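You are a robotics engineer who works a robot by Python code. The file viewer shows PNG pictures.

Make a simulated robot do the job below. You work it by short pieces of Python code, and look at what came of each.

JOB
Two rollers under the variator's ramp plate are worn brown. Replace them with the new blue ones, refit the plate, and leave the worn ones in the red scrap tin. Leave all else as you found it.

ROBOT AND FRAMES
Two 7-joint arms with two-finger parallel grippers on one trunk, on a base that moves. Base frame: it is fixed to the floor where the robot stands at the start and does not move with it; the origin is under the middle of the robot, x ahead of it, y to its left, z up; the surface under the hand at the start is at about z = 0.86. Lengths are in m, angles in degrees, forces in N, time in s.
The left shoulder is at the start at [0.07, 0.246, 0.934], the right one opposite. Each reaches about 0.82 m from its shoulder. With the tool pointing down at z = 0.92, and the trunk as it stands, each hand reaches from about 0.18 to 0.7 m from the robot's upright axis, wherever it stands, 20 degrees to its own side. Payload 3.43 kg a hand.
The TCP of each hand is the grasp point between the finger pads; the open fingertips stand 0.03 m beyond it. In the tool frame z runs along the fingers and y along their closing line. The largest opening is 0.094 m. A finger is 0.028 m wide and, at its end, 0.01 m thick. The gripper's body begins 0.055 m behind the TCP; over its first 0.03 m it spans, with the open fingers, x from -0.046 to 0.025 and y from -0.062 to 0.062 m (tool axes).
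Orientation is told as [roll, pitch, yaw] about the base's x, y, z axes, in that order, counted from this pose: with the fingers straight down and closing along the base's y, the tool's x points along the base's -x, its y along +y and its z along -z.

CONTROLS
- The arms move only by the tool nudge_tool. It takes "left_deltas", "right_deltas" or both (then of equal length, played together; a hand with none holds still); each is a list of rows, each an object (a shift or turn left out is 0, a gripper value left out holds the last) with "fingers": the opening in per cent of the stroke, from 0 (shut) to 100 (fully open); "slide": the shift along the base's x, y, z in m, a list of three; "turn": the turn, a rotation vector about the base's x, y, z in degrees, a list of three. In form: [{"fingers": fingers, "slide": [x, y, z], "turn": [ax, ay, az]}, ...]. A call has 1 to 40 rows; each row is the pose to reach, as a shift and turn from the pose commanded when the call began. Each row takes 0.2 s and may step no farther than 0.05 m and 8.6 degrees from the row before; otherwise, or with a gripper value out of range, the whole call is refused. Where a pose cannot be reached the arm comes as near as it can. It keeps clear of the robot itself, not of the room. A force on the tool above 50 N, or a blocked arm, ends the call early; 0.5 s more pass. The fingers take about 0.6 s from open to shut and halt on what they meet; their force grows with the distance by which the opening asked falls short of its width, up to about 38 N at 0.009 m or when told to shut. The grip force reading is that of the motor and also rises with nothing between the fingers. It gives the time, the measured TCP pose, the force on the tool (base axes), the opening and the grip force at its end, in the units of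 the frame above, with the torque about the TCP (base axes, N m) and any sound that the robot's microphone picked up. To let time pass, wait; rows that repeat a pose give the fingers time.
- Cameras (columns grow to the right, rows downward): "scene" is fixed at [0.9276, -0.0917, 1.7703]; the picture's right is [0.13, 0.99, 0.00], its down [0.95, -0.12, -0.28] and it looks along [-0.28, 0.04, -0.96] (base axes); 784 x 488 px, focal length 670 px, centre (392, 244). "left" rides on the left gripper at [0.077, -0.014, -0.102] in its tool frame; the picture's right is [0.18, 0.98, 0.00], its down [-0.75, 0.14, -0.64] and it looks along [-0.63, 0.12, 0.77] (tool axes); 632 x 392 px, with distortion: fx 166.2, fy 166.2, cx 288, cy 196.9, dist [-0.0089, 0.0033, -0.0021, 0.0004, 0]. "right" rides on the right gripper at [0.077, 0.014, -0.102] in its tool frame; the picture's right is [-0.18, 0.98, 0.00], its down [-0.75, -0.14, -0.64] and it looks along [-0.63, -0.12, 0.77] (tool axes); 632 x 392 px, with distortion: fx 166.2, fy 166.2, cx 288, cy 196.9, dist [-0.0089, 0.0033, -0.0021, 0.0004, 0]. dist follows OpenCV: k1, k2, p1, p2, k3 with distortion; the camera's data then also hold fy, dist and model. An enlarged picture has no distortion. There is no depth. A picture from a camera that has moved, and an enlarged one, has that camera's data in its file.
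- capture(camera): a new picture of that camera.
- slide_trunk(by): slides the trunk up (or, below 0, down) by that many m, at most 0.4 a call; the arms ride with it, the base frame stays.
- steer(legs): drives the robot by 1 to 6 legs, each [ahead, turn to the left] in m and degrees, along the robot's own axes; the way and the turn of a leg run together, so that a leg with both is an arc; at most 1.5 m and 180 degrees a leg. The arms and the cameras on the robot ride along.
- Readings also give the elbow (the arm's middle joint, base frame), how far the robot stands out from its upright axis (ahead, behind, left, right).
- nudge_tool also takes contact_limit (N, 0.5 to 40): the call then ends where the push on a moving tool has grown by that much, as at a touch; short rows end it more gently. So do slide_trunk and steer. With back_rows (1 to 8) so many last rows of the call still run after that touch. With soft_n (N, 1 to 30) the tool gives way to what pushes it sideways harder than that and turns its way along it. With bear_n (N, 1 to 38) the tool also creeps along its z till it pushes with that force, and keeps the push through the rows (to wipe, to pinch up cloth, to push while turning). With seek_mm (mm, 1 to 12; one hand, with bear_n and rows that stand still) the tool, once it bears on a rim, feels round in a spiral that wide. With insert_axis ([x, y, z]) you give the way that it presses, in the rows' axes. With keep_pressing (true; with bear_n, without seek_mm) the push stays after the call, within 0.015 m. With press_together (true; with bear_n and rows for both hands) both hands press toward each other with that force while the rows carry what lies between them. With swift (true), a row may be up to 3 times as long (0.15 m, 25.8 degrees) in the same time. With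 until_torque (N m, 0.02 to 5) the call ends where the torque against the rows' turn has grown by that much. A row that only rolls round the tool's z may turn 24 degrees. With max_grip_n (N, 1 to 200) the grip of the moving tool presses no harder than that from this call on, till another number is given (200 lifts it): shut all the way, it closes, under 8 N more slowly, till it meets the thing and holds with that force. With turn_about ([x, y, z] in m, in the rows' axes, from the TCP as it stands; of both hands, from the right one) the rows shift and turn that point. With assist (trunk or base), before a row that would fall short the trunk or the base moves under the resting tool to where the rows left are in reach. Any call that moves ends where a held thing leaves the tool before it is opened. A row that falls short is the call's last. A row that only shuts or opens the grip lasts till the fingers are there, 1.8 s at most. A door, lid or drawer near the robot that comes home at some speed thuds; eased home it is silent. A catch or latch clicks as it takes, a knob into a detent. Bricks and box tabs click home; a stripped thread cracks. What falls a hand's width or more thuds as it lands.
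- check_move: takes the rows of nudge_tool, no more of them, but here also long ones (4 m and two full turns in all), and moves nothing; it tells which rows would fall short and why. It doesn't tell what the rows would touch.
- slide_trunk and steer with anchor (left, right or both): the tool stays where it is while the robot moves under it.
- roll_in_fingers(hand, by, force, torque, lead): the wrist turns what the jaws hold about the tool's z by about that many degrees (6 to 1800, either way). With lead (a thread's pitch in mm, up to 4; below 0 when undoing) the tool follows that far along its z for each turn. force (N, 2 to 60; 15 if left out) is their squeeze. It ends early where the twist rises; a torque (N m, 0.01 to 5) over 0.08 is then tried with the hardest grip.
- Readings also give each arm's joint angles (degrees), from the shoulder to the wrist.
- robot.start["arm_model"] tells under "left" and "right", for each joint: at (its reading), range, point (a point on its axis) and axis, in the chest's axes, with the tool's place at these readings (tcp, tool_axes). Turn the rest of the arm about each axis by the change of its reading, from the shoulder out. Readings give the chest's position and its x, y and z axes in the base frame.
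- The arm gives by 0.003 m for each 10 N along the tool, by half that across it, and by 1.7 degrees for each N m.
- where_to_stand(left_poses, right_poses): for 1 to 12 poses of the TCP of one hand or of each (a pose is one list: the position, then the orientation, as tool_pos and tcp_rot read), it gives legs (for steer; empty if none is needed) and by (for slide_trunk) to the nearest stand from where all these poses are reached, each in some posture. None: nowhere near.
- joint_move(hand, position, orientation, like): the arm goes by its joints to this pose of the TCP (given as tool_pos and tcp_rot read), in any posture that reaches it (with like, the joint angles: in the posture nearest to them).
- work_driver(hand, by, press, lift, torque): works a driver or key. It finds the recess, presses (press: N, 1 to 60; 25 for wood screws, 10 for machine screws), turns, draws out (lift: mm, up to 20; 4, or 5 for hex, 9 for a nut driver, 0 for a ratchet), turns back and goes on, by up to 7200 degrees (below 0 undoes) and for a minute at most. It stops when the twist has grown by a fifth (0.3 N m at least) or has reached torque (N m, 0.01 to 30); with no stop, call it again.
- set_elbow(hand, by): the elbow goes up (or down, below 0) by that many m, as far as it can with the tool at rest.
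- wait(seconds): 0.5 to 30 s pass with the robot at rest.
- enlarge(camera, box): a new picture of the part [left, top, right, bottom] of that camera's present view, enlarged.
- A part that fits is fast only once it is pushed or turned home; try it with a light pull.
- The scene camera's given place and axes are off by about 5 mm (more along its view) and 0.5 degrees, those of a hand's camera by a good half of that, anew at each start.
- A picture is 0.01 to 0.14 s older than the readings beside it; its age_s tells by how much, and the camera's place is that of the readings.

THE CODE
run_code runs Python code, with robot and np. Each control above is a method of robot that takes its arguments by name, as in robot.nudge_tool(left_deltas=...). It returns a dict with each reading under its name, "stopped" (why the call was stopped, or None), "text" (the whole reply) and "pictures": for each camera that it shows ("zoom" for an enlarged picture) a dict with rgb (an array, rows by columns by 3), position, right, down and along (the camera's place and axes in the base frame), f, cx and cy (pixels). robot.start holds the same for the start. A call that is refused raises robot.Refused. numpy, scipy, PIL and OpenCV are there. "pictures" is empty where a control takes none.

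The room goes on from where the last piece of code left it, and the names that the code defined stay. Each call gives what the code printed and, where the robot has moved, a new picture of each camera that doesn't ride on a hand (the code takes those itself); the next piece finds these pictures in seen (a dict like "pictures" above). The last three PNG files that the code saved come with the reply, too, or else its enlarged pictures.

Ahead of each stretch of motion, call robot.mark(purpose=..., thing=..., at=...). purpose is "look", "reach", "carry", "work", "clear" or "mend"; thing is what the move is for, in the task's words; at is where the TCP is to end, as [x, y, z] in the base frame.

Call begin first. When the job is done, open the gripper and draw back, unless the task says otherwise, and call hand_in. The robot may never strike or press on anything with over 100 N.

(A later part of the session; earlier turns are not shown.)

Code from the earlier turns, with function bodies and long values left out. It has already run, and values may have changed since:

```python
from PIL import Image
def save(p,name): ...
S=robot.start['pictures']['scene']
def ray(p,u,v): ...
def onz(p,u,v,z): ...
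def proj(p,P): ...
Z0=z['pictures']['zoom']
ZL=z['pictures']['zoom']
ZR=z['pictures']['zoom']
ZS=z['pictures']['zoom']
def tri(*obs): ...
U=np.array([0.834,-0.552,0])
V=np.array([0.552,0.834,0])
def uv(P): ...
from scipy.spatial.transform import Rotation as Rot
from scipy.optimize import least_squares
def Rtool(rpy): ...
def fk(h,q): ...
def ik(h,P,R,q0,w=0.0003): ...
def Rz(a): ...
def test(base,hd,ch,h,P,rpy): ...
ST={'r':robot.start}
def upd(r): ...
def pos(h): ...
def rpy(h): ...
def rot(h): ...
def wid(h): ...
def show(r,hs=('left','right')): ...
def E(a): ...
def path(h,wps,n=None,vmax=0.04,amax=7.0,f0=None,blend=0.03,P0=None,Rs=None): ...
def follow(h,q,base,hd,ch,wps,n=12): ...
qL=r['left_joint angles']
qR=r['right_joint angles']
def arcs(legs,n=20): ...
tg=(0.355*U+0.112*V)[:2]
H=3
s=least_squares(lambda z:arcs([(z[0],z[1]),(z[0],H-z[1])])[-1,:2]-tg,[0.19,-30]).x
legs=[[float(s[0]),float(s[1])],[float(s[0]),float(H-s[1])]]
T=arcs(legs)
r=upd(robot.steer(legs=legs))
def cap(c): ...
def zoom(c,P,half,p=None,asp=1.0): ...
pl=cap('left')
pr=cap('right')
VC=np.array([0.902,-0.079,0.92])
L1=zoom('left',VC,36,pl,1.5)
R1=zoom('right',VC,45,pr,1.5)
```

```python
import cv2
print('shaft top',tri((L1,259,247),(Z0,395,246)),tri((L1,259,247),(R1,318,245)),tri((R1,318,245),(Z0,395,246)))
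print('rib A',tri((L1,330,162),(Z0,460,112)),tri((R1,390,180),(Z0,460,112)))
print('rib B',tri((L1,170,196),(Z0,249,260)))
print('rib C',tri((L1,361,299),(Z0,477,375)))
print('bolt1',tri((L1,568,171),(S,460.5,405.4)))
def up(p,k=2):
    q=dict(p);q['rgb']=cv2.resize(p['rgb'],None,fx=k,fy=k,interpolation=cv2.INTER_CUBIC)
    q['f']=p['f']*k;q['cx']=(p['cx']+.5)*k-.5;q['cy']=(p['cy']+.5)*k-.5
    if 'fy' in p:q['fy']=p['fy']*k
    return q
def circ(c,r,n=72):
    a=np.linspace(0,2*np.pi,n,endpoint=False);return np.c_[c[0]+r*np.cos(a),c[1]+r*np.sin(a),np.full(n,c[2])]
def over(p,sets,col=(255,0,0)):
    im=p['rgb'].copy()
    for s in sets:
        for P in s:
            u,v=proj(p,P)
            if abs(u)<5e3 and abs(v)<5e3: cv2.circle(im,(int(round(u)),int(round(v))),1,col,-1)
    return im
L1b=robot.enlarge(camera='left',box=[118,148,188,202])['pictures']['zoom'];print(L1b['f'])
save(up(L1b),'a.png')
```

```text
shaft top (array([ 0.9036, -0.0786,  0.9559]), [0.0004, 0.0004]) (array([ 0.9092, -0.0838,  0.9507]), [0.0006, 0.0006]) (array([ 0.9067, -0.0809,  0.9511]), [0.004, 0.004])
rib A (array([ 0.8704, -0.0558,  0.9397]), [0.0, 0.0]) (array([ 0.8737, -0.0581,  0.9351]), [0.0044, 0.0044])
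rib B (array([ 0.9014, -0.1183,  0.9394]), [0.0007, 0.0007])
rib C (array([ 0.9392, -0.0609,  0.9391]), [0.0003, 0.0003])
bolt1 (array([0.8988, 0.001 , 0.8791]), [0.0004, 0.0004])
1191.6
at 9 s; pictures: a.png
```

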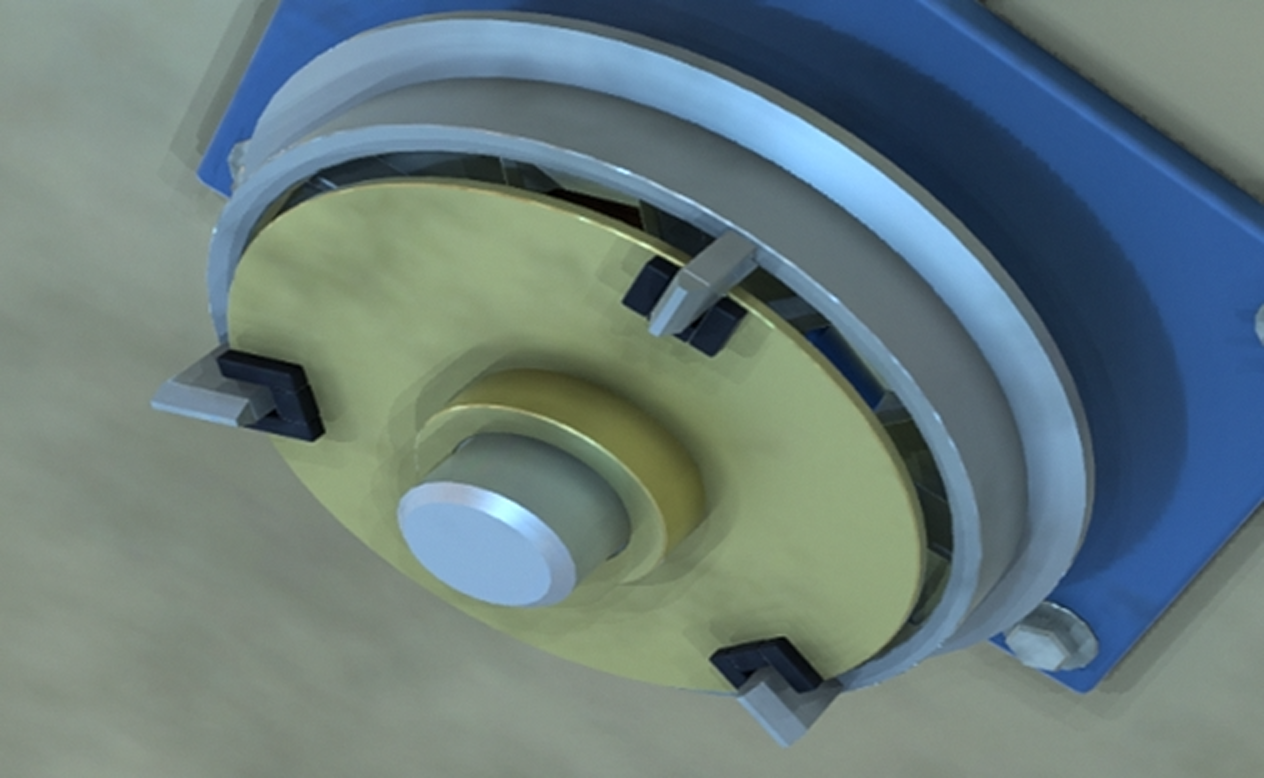

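```python
Lb=up(L1b)
sets=dict(shaft=[(402,520),(420,502),(450,498),(490,510),(530,540),(552,575),(545,597),(515,603),(470,592),(425,560)],
hubtop=[(417,440),(440,410),(480,404),(530,412),(590,440),(640,485),(665,530),(660,565)],
hubbot=[(480,378),(530,368),(590,382),(660,430),(700,485),(702,515)],
plate=[(228,310),(245,250),(300,205),(420,183),(560,208),(650,250),(800,345),(880,430),(918,520),(915,590),(880,650),(720,690),(560,655),(400,578),(300,485)],
rim=[(209,270),(240,190),(330,135),(430,124),(600,165),(760,245),(900,365),(970,480),(982,560),(950,640)])
def fitc(p,pts,c):
    f=lambda x:[np.linalg.norm(onz(p,u,v,x[0])[:2]-c[:2])-x[1] for u,v in pts]
    s=least_squares(f,[0.93,0.02]);return s.x,np.abs(s.fun).max()
def fitz(p,pts,z):
    Q=np.array([onz(p,u,v,z)[:2] for u,v in pts])
    s=least_squares(lambda x:np.linalg.norm(Q-x[:2],axis=1)-x[2],[*Q.mean(0),0.02]);return s.x,np.abs(s.fun).max()
c=np.array([0.9036,-0.0786])
for k,pts in sets.items(): print(k,fitc(Lb,pts,c))
for n,(u,v) in dict(A=(249,260),B=(460,112),C=(477,375)).items():
    d=onz(Z0,u,v,0.9395)[:2]-c;print(n,np.degrees(np.arctan2(d[1],d[0])),np.linalg.norm(d))
for n,(u,v) in dict(A=(266,259),B=(452,133),C=(468,359)).items():
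    d=onz(Z0,u,v,0.928)[:2]-c;print(n,np.degrees(np.arctan2(d[1],d[0])),np.linalg.norm(d))
R1b=robot.enlarge(camera='right',box=[335,40,405,110])['pictures']['zoom']
save(up(R1b),'a.png')
L1c=robot.enlarge(camera='left',box=[55,20,145,105])['pictures']['zoom']
save(up(L1c),'b.png')
```

```text
shaft (array([0.9569, 0.0089]), np.float64(0.0004764601882837772))
hubtop (array([0.9438, 0.0158]), np.float64(0.0004918342430404593))
hubbot (array([0.9349, 0.0159]), np.float64(0.00038879702182706075))
plate (array([0.9339, 0.0447]), np.float64(0.0010869750727307073))
rim (array([0.9285, 0.0503]), np.float64(0.0007669513182088153))
A -92.38749704061557 0.03917861126538554
B 145.4854344425961 0.04032438439213125
C 26.531555581307355 0.03997724952112908
A -92.7169484053809 0.034890122428420406
B 144.59427924775048 0.03514059163747139
C 27.566787621216317 0.03552479369960307
at 9 s; pictures: a.png, b.png
```

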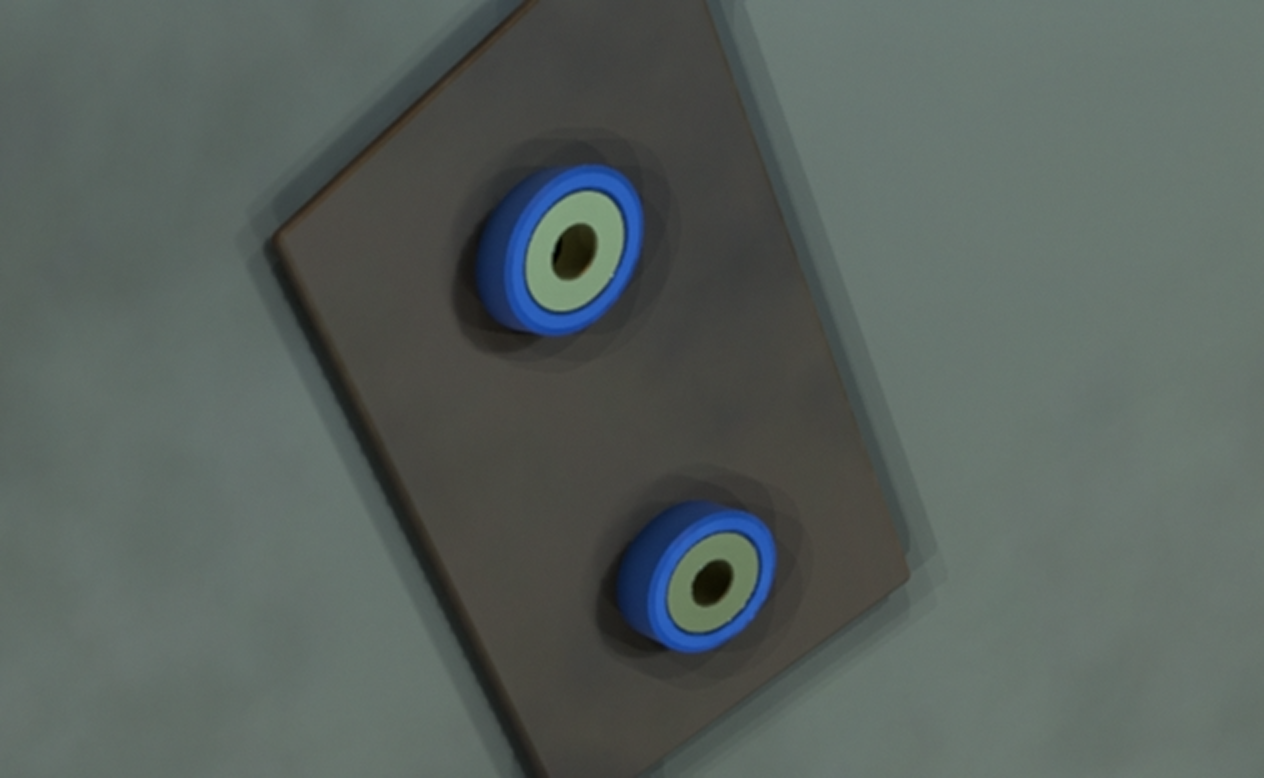

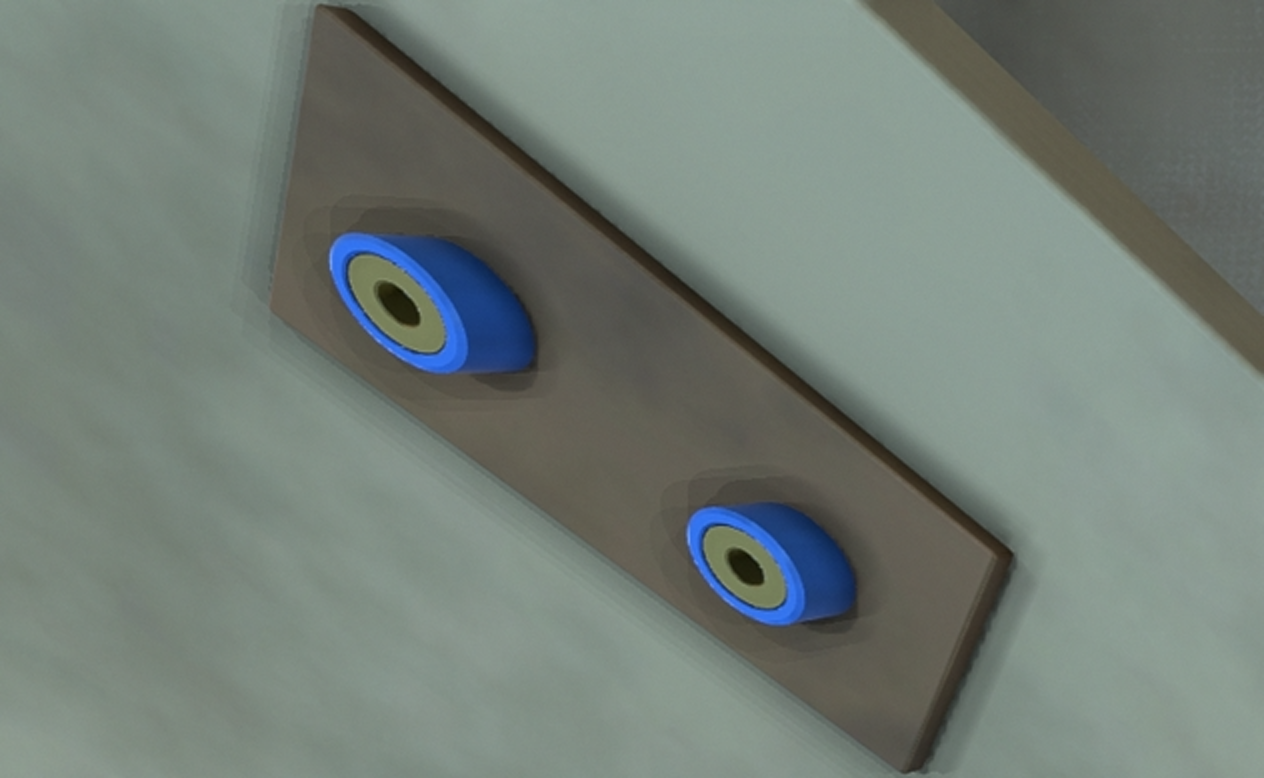

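```python
FL=robot.enlarge(camera='left',box=[200,140,375,250])['pictures']['zoom']
FR=robot.enlarge(camera='right',box=[180,135,385,255])['pictures']['zoom']
def tool2base(h,pts,rr=None):
    rr=ST['r'] if rr is None else rr
    R=Rtool(rr[h+'_tcp_rot']);return np.array(rr[h+'_tool_pos'])+np.array(pts)@R.T
def fingerpts(w):
    o=[]
    for s in(-1,1):
        for x in(-.014,.014):
            for z in np.arange(-0.04,0.0301,0.005): o.append((x,s*w/2,z))
        for x in np.linspace(-.014,.014,9):
            o.append((x,s*w/2,0.03));o.append((x,s*(w/2+.01),0.03))
    return np.array(o)
Image.fromarray(over(up(FL),[tool2base('left',fingerpts(wid('left')))])).save('a.png')
Image.fromarray(over(up(FR),[tool2base('right',fingerpts(wid('right')))])).save('b.png')
rS1=ST['r']
```

```text
at 9 s; pictures: a.png, b.png
```

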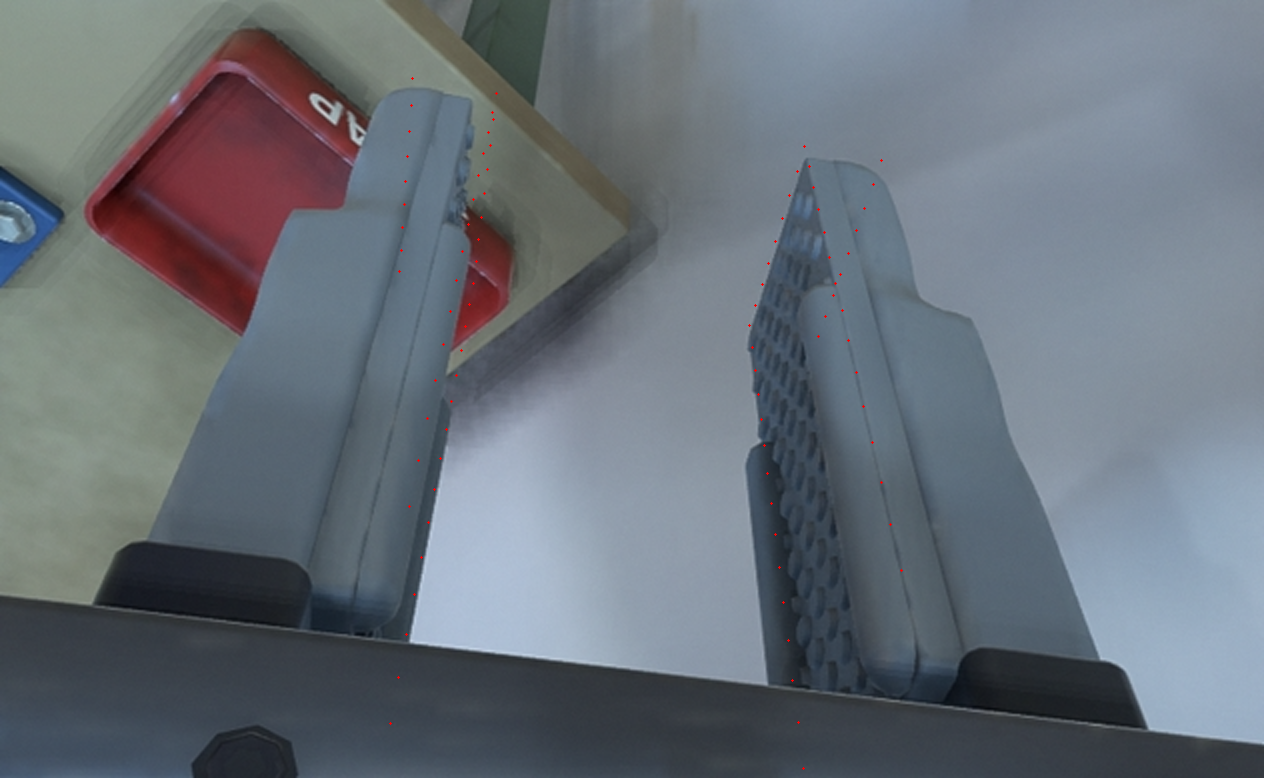

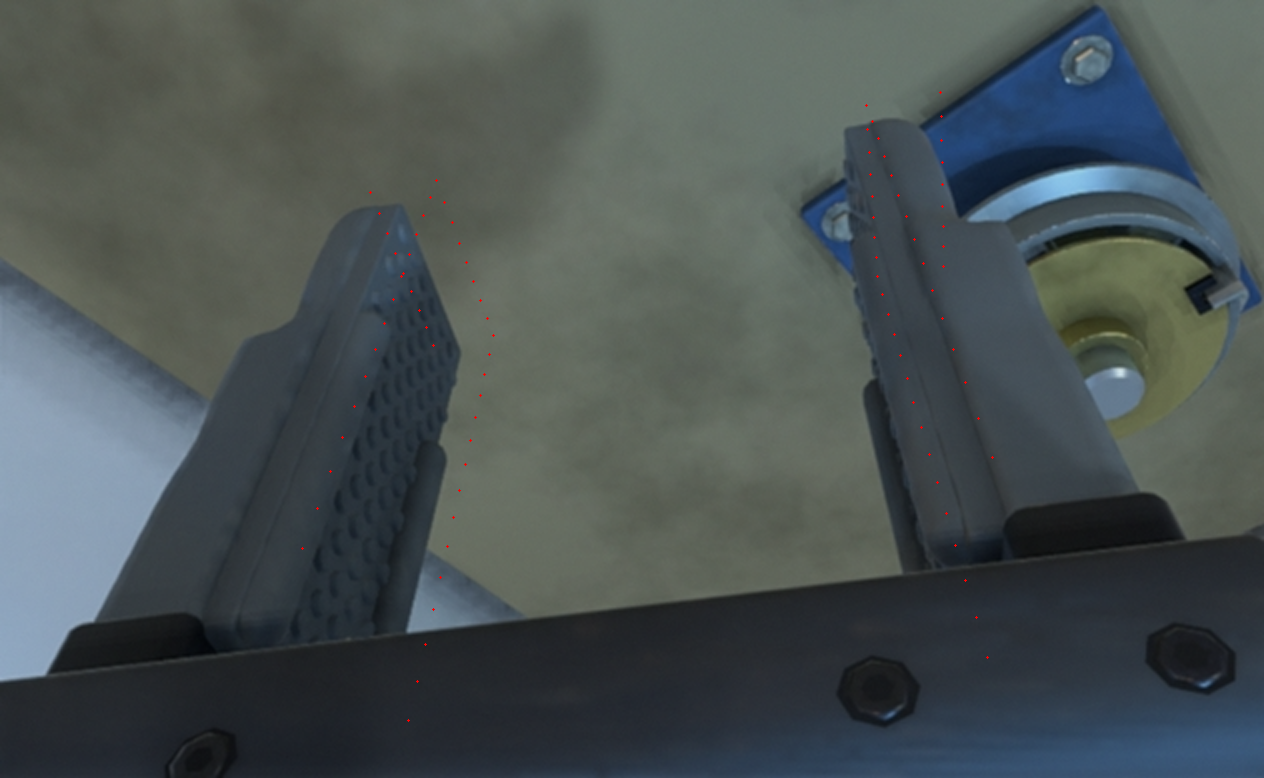

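```python
def go(h,wps,check=True,kw={},**k):
    rows=path(h,wps,**k)
    if check:
        c=robot.check_move(**{h+'_deltas':rows})['text']
        if not c.startswith('every'): print('CHECK',c);return None
    r=upd(robot.nudge_tool(**{h+'_deltas':rows},**kw));show(r,(h,));return r
S1=cap('scene')
ZS_r=robot.enlarge(camera='scene',box=[280,245,400,335])['pictures']['zoom']
ZS_v=robot.enlarge(camera='scene',box=[320,340,490,488])['pictures']['zoom']
R1c=robot.enlarge(camera='right',box=[300,120,400,215])['pictures']['zoom']
L1d=robot.enlarge(camera='left',box=[115,115,215,205])['pictures']['zoom']
robot.mark(purpose='reach',thing="variator's ramp plate",at=[0.904,-0.079,0.966])
r=go('right',[((0.903,-0.079,1.05),(0,0,45),46),((0.904,-0.078,1.005),(0,0,45),46)],blend=0.04)
rS2=r
pr2=cap('right');R2=zoom('right',np.array([0.904,-0.079,0.935]),62,pr2,1.55);save(up(R2),'a.png')
R2r=zoom('right',np.array([0.73,-0.14,0.887]),40,pr2,1.5)
L2=zoom('left',np.array([0.904,-0.079,0.955]),36,None,1.5);save(up(L2),'b.png');save(up(pr2),'c.png')
```

```text
t 11.7 stopped None
right [0.9043, -0.0783, 1.0053] [0.0, 0.0, 45.0] F [-0.5, -0.7, -0.9] M [0.01, 0.01, -0.02] w 0.0432 g 0.0
   q [117.1, 8.4, 73.4, 66.1, 83.7, 110.2, 156.2] elbow uv [0.774 0.1   1.179]
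  | robot x, y, heading: [0.3539, -0.1021, 2.9]
  | chest position: [0.3538, -0.1016, 1.0527]
Traceback (most recent call last):
  File "code16", line 17, in <module>
    R2r=zoom('right',np.array([0.73,-0.14,0.887]),40,pr2,1.5)
  File "code12", line 7, in zoom
    return robot.enlarge(camera=c,box=[int(round(b)) for b in box])['pictures']['zoom']
           ~~~~~~~~~~~~~^^^^^^^^^^^^^^^^^^^^^^^^^^^^^^^^^^^^^^^^^^^
Refused: -122 is not a number from 0 to 392
at 12 s; pictures: scene, a.png
```

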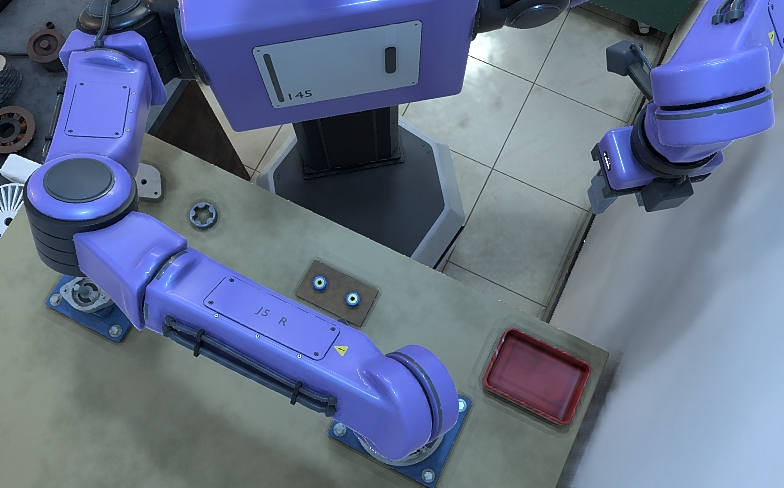

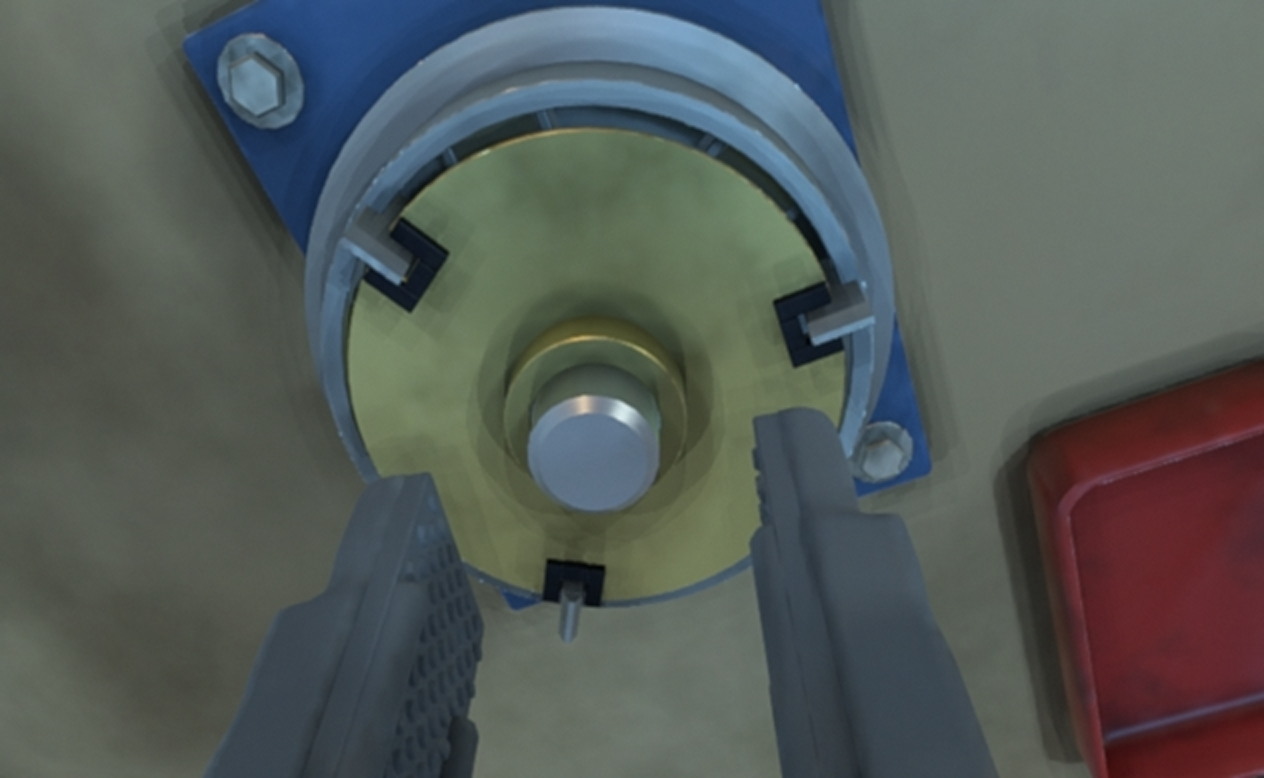

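```python
pl2=cap('left')
L2=robot.enlarge(camera='left',box=[90,120,210,225])['pictures']['zoom'];save(up(L2),'a.png')
R2w=robot.enlarge(camera='right',box=[215,15,425,185])['pictures']['zoom'];save(up(R2w),'b.png')
save(up(L1d),'c.png')
```

```text
at 12 s; pictures: a.png, b.png, c.png
```

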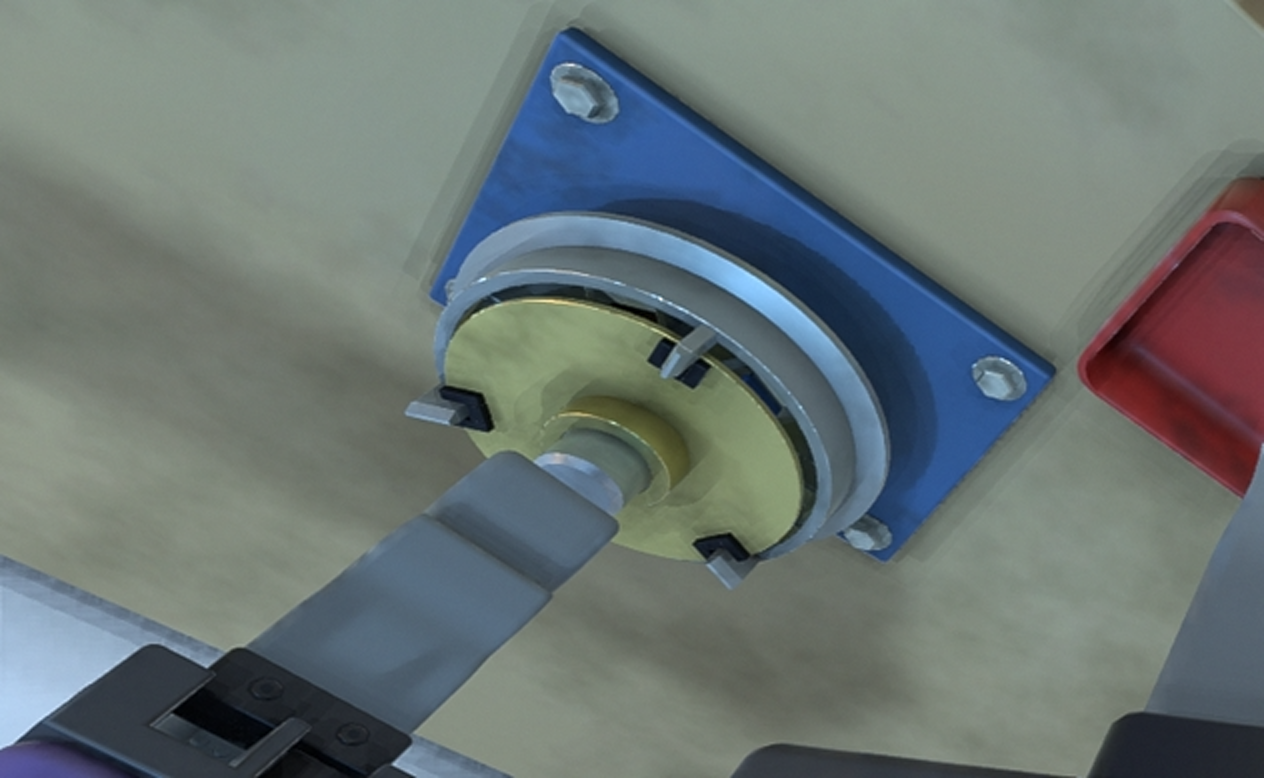

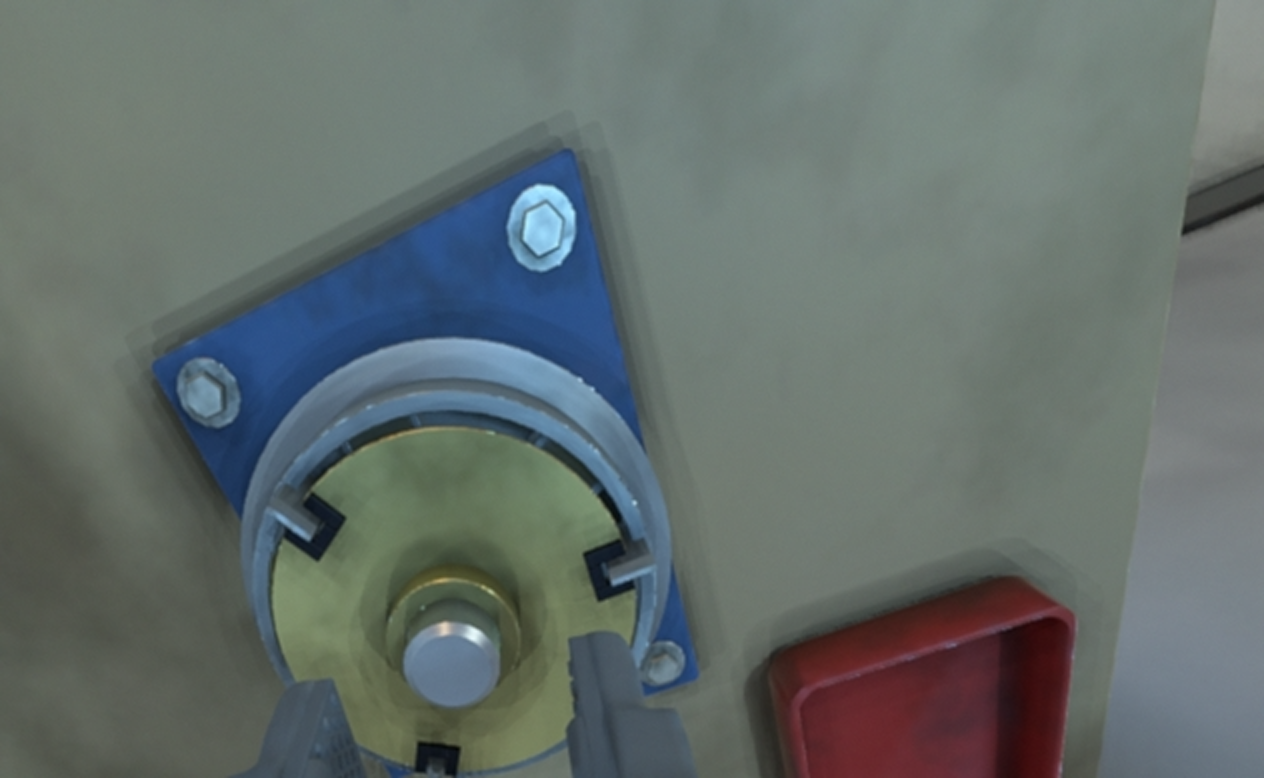

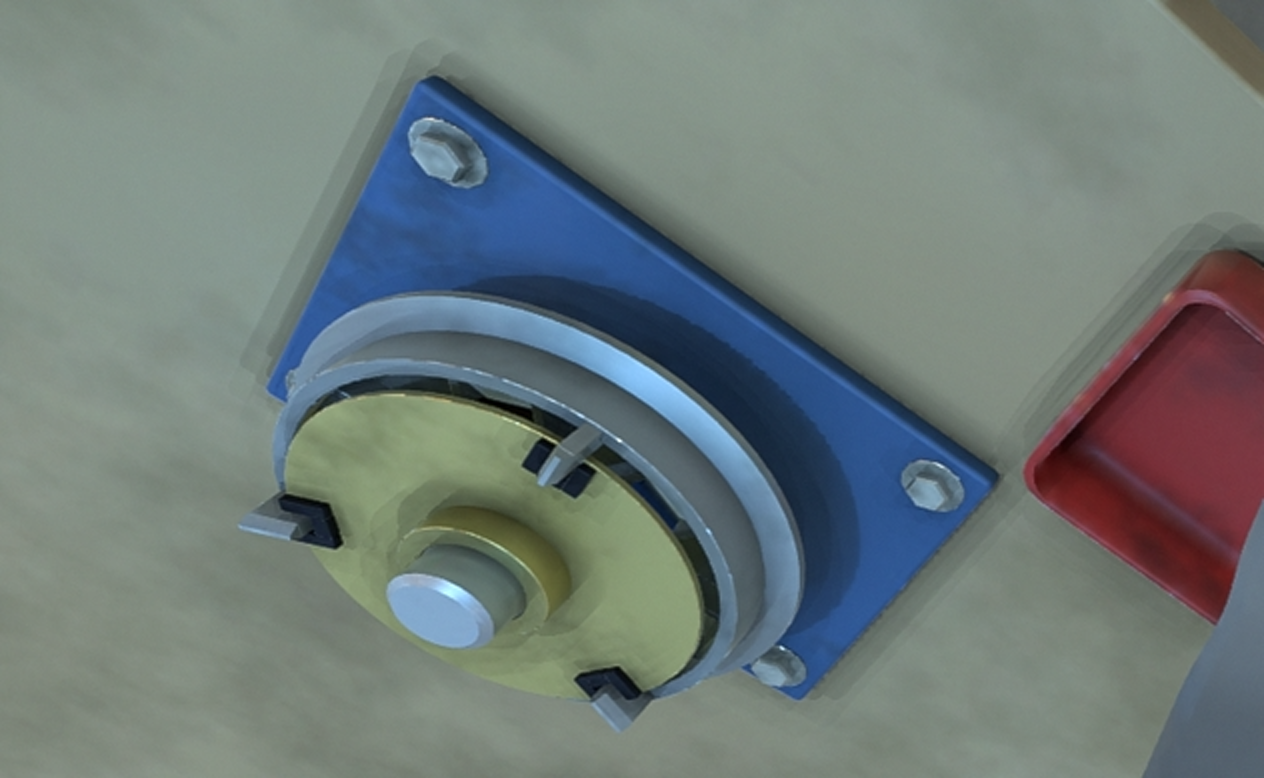

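```python
save(up(R1c),'d.png');save(up(ZS_v),'e.png');save(up(ZS_r),'f.png')
```

```text
at 12 s; pictures: d.png, e.png, f.png
```

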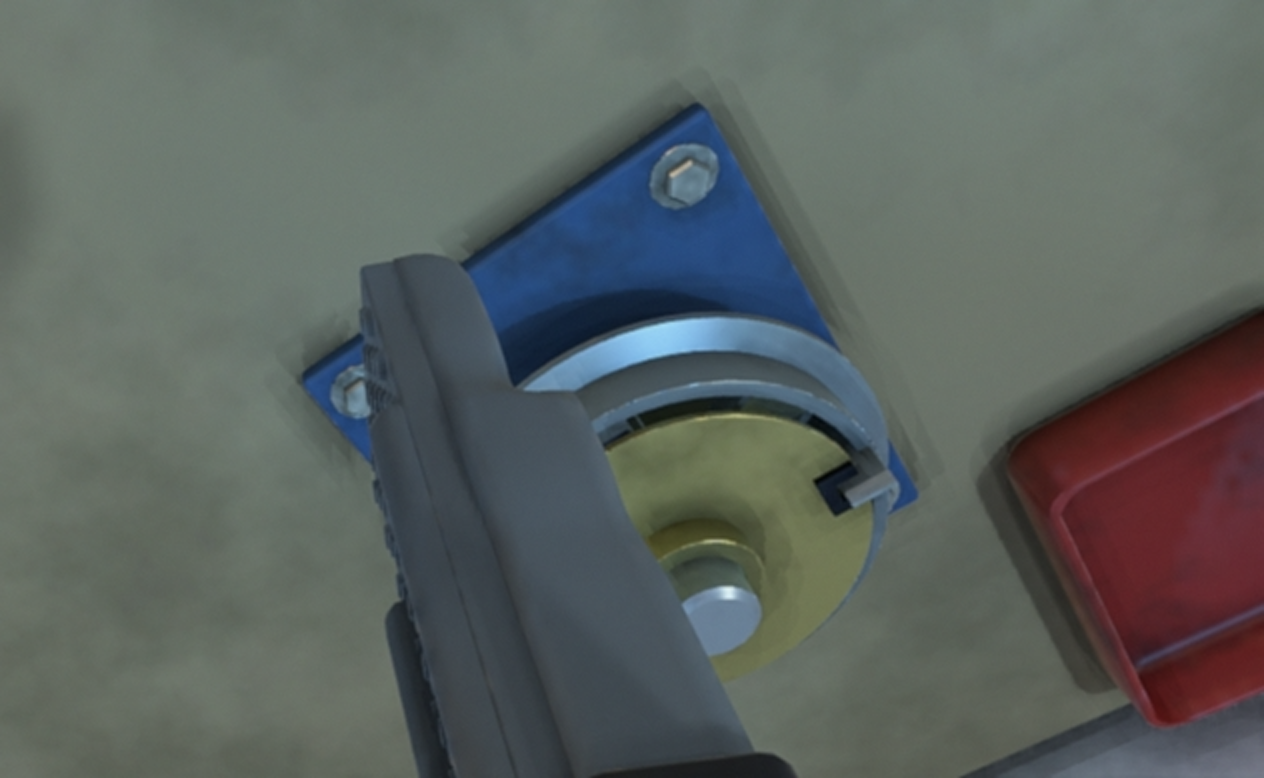

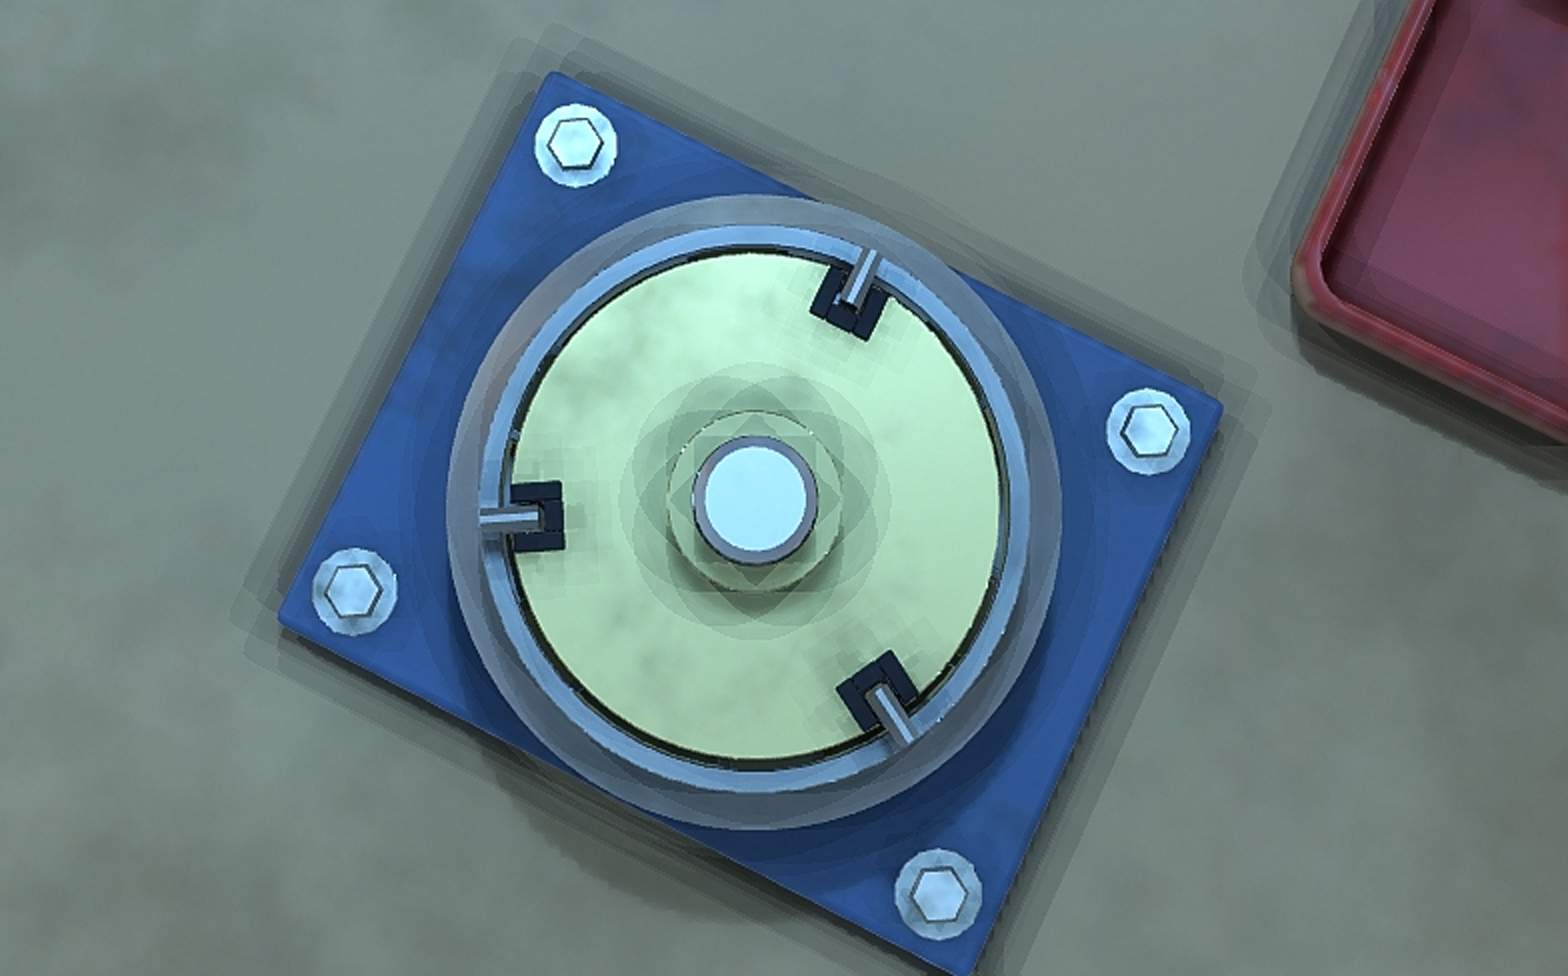

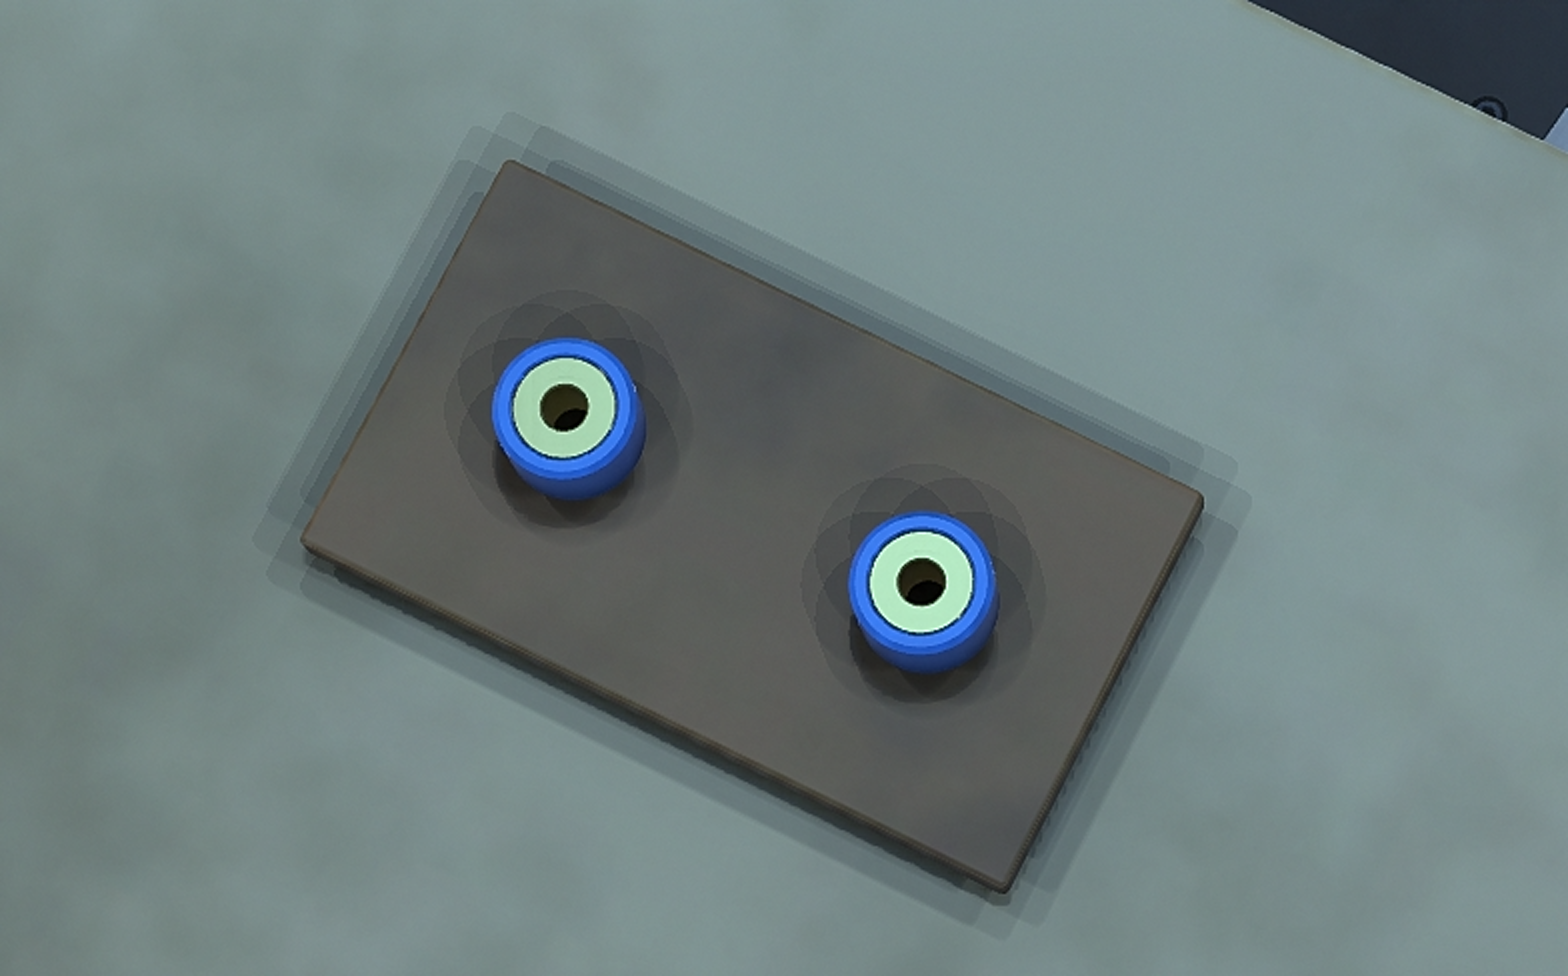

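```python
OBS=[]
def ob(c,p,sig=2.0,**pts):
    for n,(u,v) in pts.items(): OBS.append((c,{k:v_ for k,v_ in p.items() if k!='rgb'},n,u,v,sig))
ob('scene',up(ZS_v),b1=(576,144),b2=(1149,430),b3=(354,591),b4=(939,895),sh=(755.5,498),gA1=(561,481),gA2=(564,548),gB1=(810,310),gB2=(865,339),gC1=(836,688),gC2=(890,651))
ob('scene',up(ZS_r),r1=(564,408),r2=(921,582))
ob('scene',ZS,1.0,gear=(362,302),cover=(226,95),bolt=(212,339))
ob('left',up(L1d),2.5,b1=(433,160),b2=(927,493),b4=(768,671),sh=(436,614))
ob('left',up(L1c),r1=(397,303),r2=(745,567))
ob('left',ZL,1.0,r1=(207,120),r2=(291,165))
ob('right',ZR,1.0,gear=(406,266),cover=(241,96),bolt=(292,297))
ob('right',up(R2w),b1=(542,229),b3=(204,395),b2=(662,666),sh=(451,668))
ob('right',up(R2),b3=(254,85),b2=(882,456),sh=(593,461),gA1=(447,254),gA2=(411,311),gB1=(774,301),gB2=(795,367),gC1=(546,560),gC2=(605,566))
ob('right',up(R1c),2.5,b1=(688,184))
ob('right',up(R1b),r1=(574,251),r2=(712,583))
FOBS=[]
def fob(c,p,rr,pts):
    for (sx,sy),(u,v) in pts.items(): FOBS.append((c,{k:v_ for k,v_ in p.items() if k!='rgb'},rr,sx,sy,u,v))
fob('left',up(FL),rS1,{(1,-1):(472,99),(1,1):(806,158),(-1,1):(749,345)})
fob('right',up(FR),rS1,{(1,-1):(402,205),(-1,-1):(461,355),(1,1):(845,128)})
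fob('right',up(R2),rS2,{(1,-1):(430,473),(-1,-1):(483,628),(1,1):(753,417)})
CAL={c:np.zeros(6) for c in('scene','left','right')}
def cor(c,p,d=None):
    d=CAL[c] if d is None else d
    R=np.c_[p['right'],p['down'],p['along']];uu,_,vv=np.linalg.svd(R);R=uu@vv
    q=dict(p);q['position']=np.array(p['position'])+R@d[:3];R2_=R@Rot.from_rotvec(d[3:]).as_matrix()
    q['right'],q['down'],q['along']=R2_.T;return q
def bundle():
    names=sorted({o[2] for o in OBS});X0=[]
    for n in names: X0.append(tri(*[(o[1],o[3],o[4]) for o in OBS if o[2]==n])[0])
    views=sorted({(o[0],tuple(np.round(o[1]['position'],4))) for o in OBS if o[0]!='scene'})
    nv=len(views)
    def f(x):
        C=dict(scene=x[:6],left=x[6:12],right=x[12:18]);g=x[18:21];Vw=x[21:21+6*nv].reshape(-1,6);X=x[21+6*nv:].reshape(-1,3);res=[]
        for c,p,n,u,v,s in OBS:
            d=C[c] if c=='scene' else C[c]+Vw[views.index((c,tuple(np.round(p['position'],4))))]
            res+=list((proj(cor(c,p,d),X[names.index(n)])-[u,v])/s)
        for c,p,rr,sx,sy,u,v in FOBS:
            P=tool2base(c,[(sx*g[0],sy*(rr[c+'_width']/2+g[2]),g[1])],rr)[0]
            res+=list((proj(cor(c,p,C[c]),P)-[u,v])/3)
        res+=list(x[:3]/0.005)+list(x[3:6]/0.008)+list(x[6:9]/0.003)+list(x[9:12]/0.005)+list(x[12:15]/0.003)+list(x[15:18]/0.005)
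        res+=list((g-[0.0135,0.03,0.0005])/[0.001,0.0005,0.001])+list((Vw/([0.0004]*3+[0.0012]*3)).ravel())
        return np.array(res)
    x0=np.r_[np.zeros(18),0.0135,0.03,0.0005,np.zeros(6*nv),np.ravel(X0)]
    s=least_squares(f,x0,x_scale=0.001,loss='soft_l1');x=s.x;sd=np.sqrt(np.diag(np.linalg.inv(s.jac.T@s.jac)))
    CAL.update(scene=x[:6],left=x[6:12],right=x[12:18]);print('cost',s.cost,'max',np.abs(s.fun).max())
    for i,c in enumerate(('scene','left','right')):print(c,CAL[c],sd[6*i:6*i+6])
    print('finger',x[18:21]);LM=dict(zip(names,x[21+6*nv:].reshape(-1,3)))
    for n,e in zip(names,sd[21+6*nv:].reshape(-1,3)):print(n,LM[n],e)
    return LM
LM=bundle()
c=LM['sh'][:2]
for k,pts in sets.items(): print(k,fitc(cor('left',Lb),pts,c))
```

```text
cost 11.258527224516602 max 1.607615282564571
scene [ 0.0018  0.0032  0.0049 -0.0025 -0.0012  0.0082] [0.0035 0.0042 0.0028 0.0047 0.0039 0.0035]
left [ 0.001  -0.002   0.0033 -0.0005  0.0028 -0.0037] [0.0006 0.0007 0.0023 0.0033 0.0032 0.0032]
right [ 0.0038 -0.0031 -0.0004 -0.0026 -0.      0.0009] [0.0006 0.0008 0.0019 0.0042 0.0033 0.0036]
finger [0.014  0.0299 0.0012]
b1 [ 0.8328 -0.105   0.8743] [0.0011 0.0007 0.0023]
b2 [ 0.903  -0.0004  0.8718] [0.0011 0.0009 0.0022]
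b3 [ 0.9121 -0.1587  0.8744] [0.0013 0.0009 0.0027]
b4 [ 0.9829 -0.0543  0.8725] [0.0014 0.0009 0.0026]
bolt [ 0.6977 -0.4112  0.8704] [0.0019 0.0014 0.0027]
cover [ 0.5361 -0.3963  0.8724] [0.0017 0.0015 0.003 ]
gA1 [ 0.8991 -0.1144  0.93  ] [0.0012 0.0007 0.0024]
gA2 [ 0.9109 -0.1152  0.9302] [0.0012 0.0007 0.0023]
gB1 [ 0.8749 -0.0649  0.929 ] [0.0011 0.0008 0.0024]
gB2 [ 0.8814 -0.0554  0.9314] [0.0011 0.0008 0.0023]
gC1 [ 0.9419 -0.0697  0.9289] [0.0012 0.0008 0.0021]
gC2 [ 0.9368 -0.0589  0.9282] [0.0012 0.0008 0.0021]
gear [ 0.6861 -0.3174  0.8682] [0.0017 0.0012 0.0026]
r1 [ 0.7187 -0.1629  0.8811] [0.0012 0.0008 0.0023]
r2 [ 0.7466 -0.1216  0.8808] [0.0011 0.0007 0.0022]
sh [ 0.9077 -0.0796  0.9498] [0.0011 0.0007 0.002 ]
shaft (array([0.9501, 0.0091]), np.float64(0.0011521602153437335))
hubtop (array([0.9367, 0.0157]), np.float64(0.0014154256900623143))
hubbot (array([0.9278, 0.016 ]), np.float64(0.0008963830676742453))
plate (array([0.9268, 0.0452]), np.float64(0.00141321176571442))
rim (array([0.921 , 0.0506]), np.float64(0.0017351816681115961))
at 12 s; pictures: none, as the robot has not moved
```

```python
r=go('right',[((0.9075,-0.0795,0.99),(0,0,45),None),((0.9075,-0.0795,0.967),(0,0,45),None)],n=5,blend=0.01)
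rS3=r
pr3=cap('right');R3=robot.enlarge(camera='right',box=[175,70,405,215])['pictures']['zoom'];save(up(R3),'a.png')
L3=robot.enlarge(camera='left',box=[118,148,188,202])['pictures']['zoom'];save(up(L3),'b.png')
R3w=robot.enlarge(camera='right',box=[165,0,425,180])['pictures']['zoom'];save(up(R3w),'c.png')
```

```text
t 13.1 stopped None
right [0.9085, -0.0795, 0.9691] [0.0, 0.0, 45.0] F [0.0, -0.2, -0.1] M [-0.01, 0.0, -0.02] w 0.0432 g 0.0
   q [113.3, 9.3, 73.1, 68.1, 82.7, 105.7, 159.3] elbow uv [0.782 0.099 1.159]
  | robot x, y, heading: [0.3539, -0.1021, 2.9]
  | chest position: [0.354, -0.1016, 1.0527]
at 13 s; pictures: scene, a.png, b.png, c.png
```

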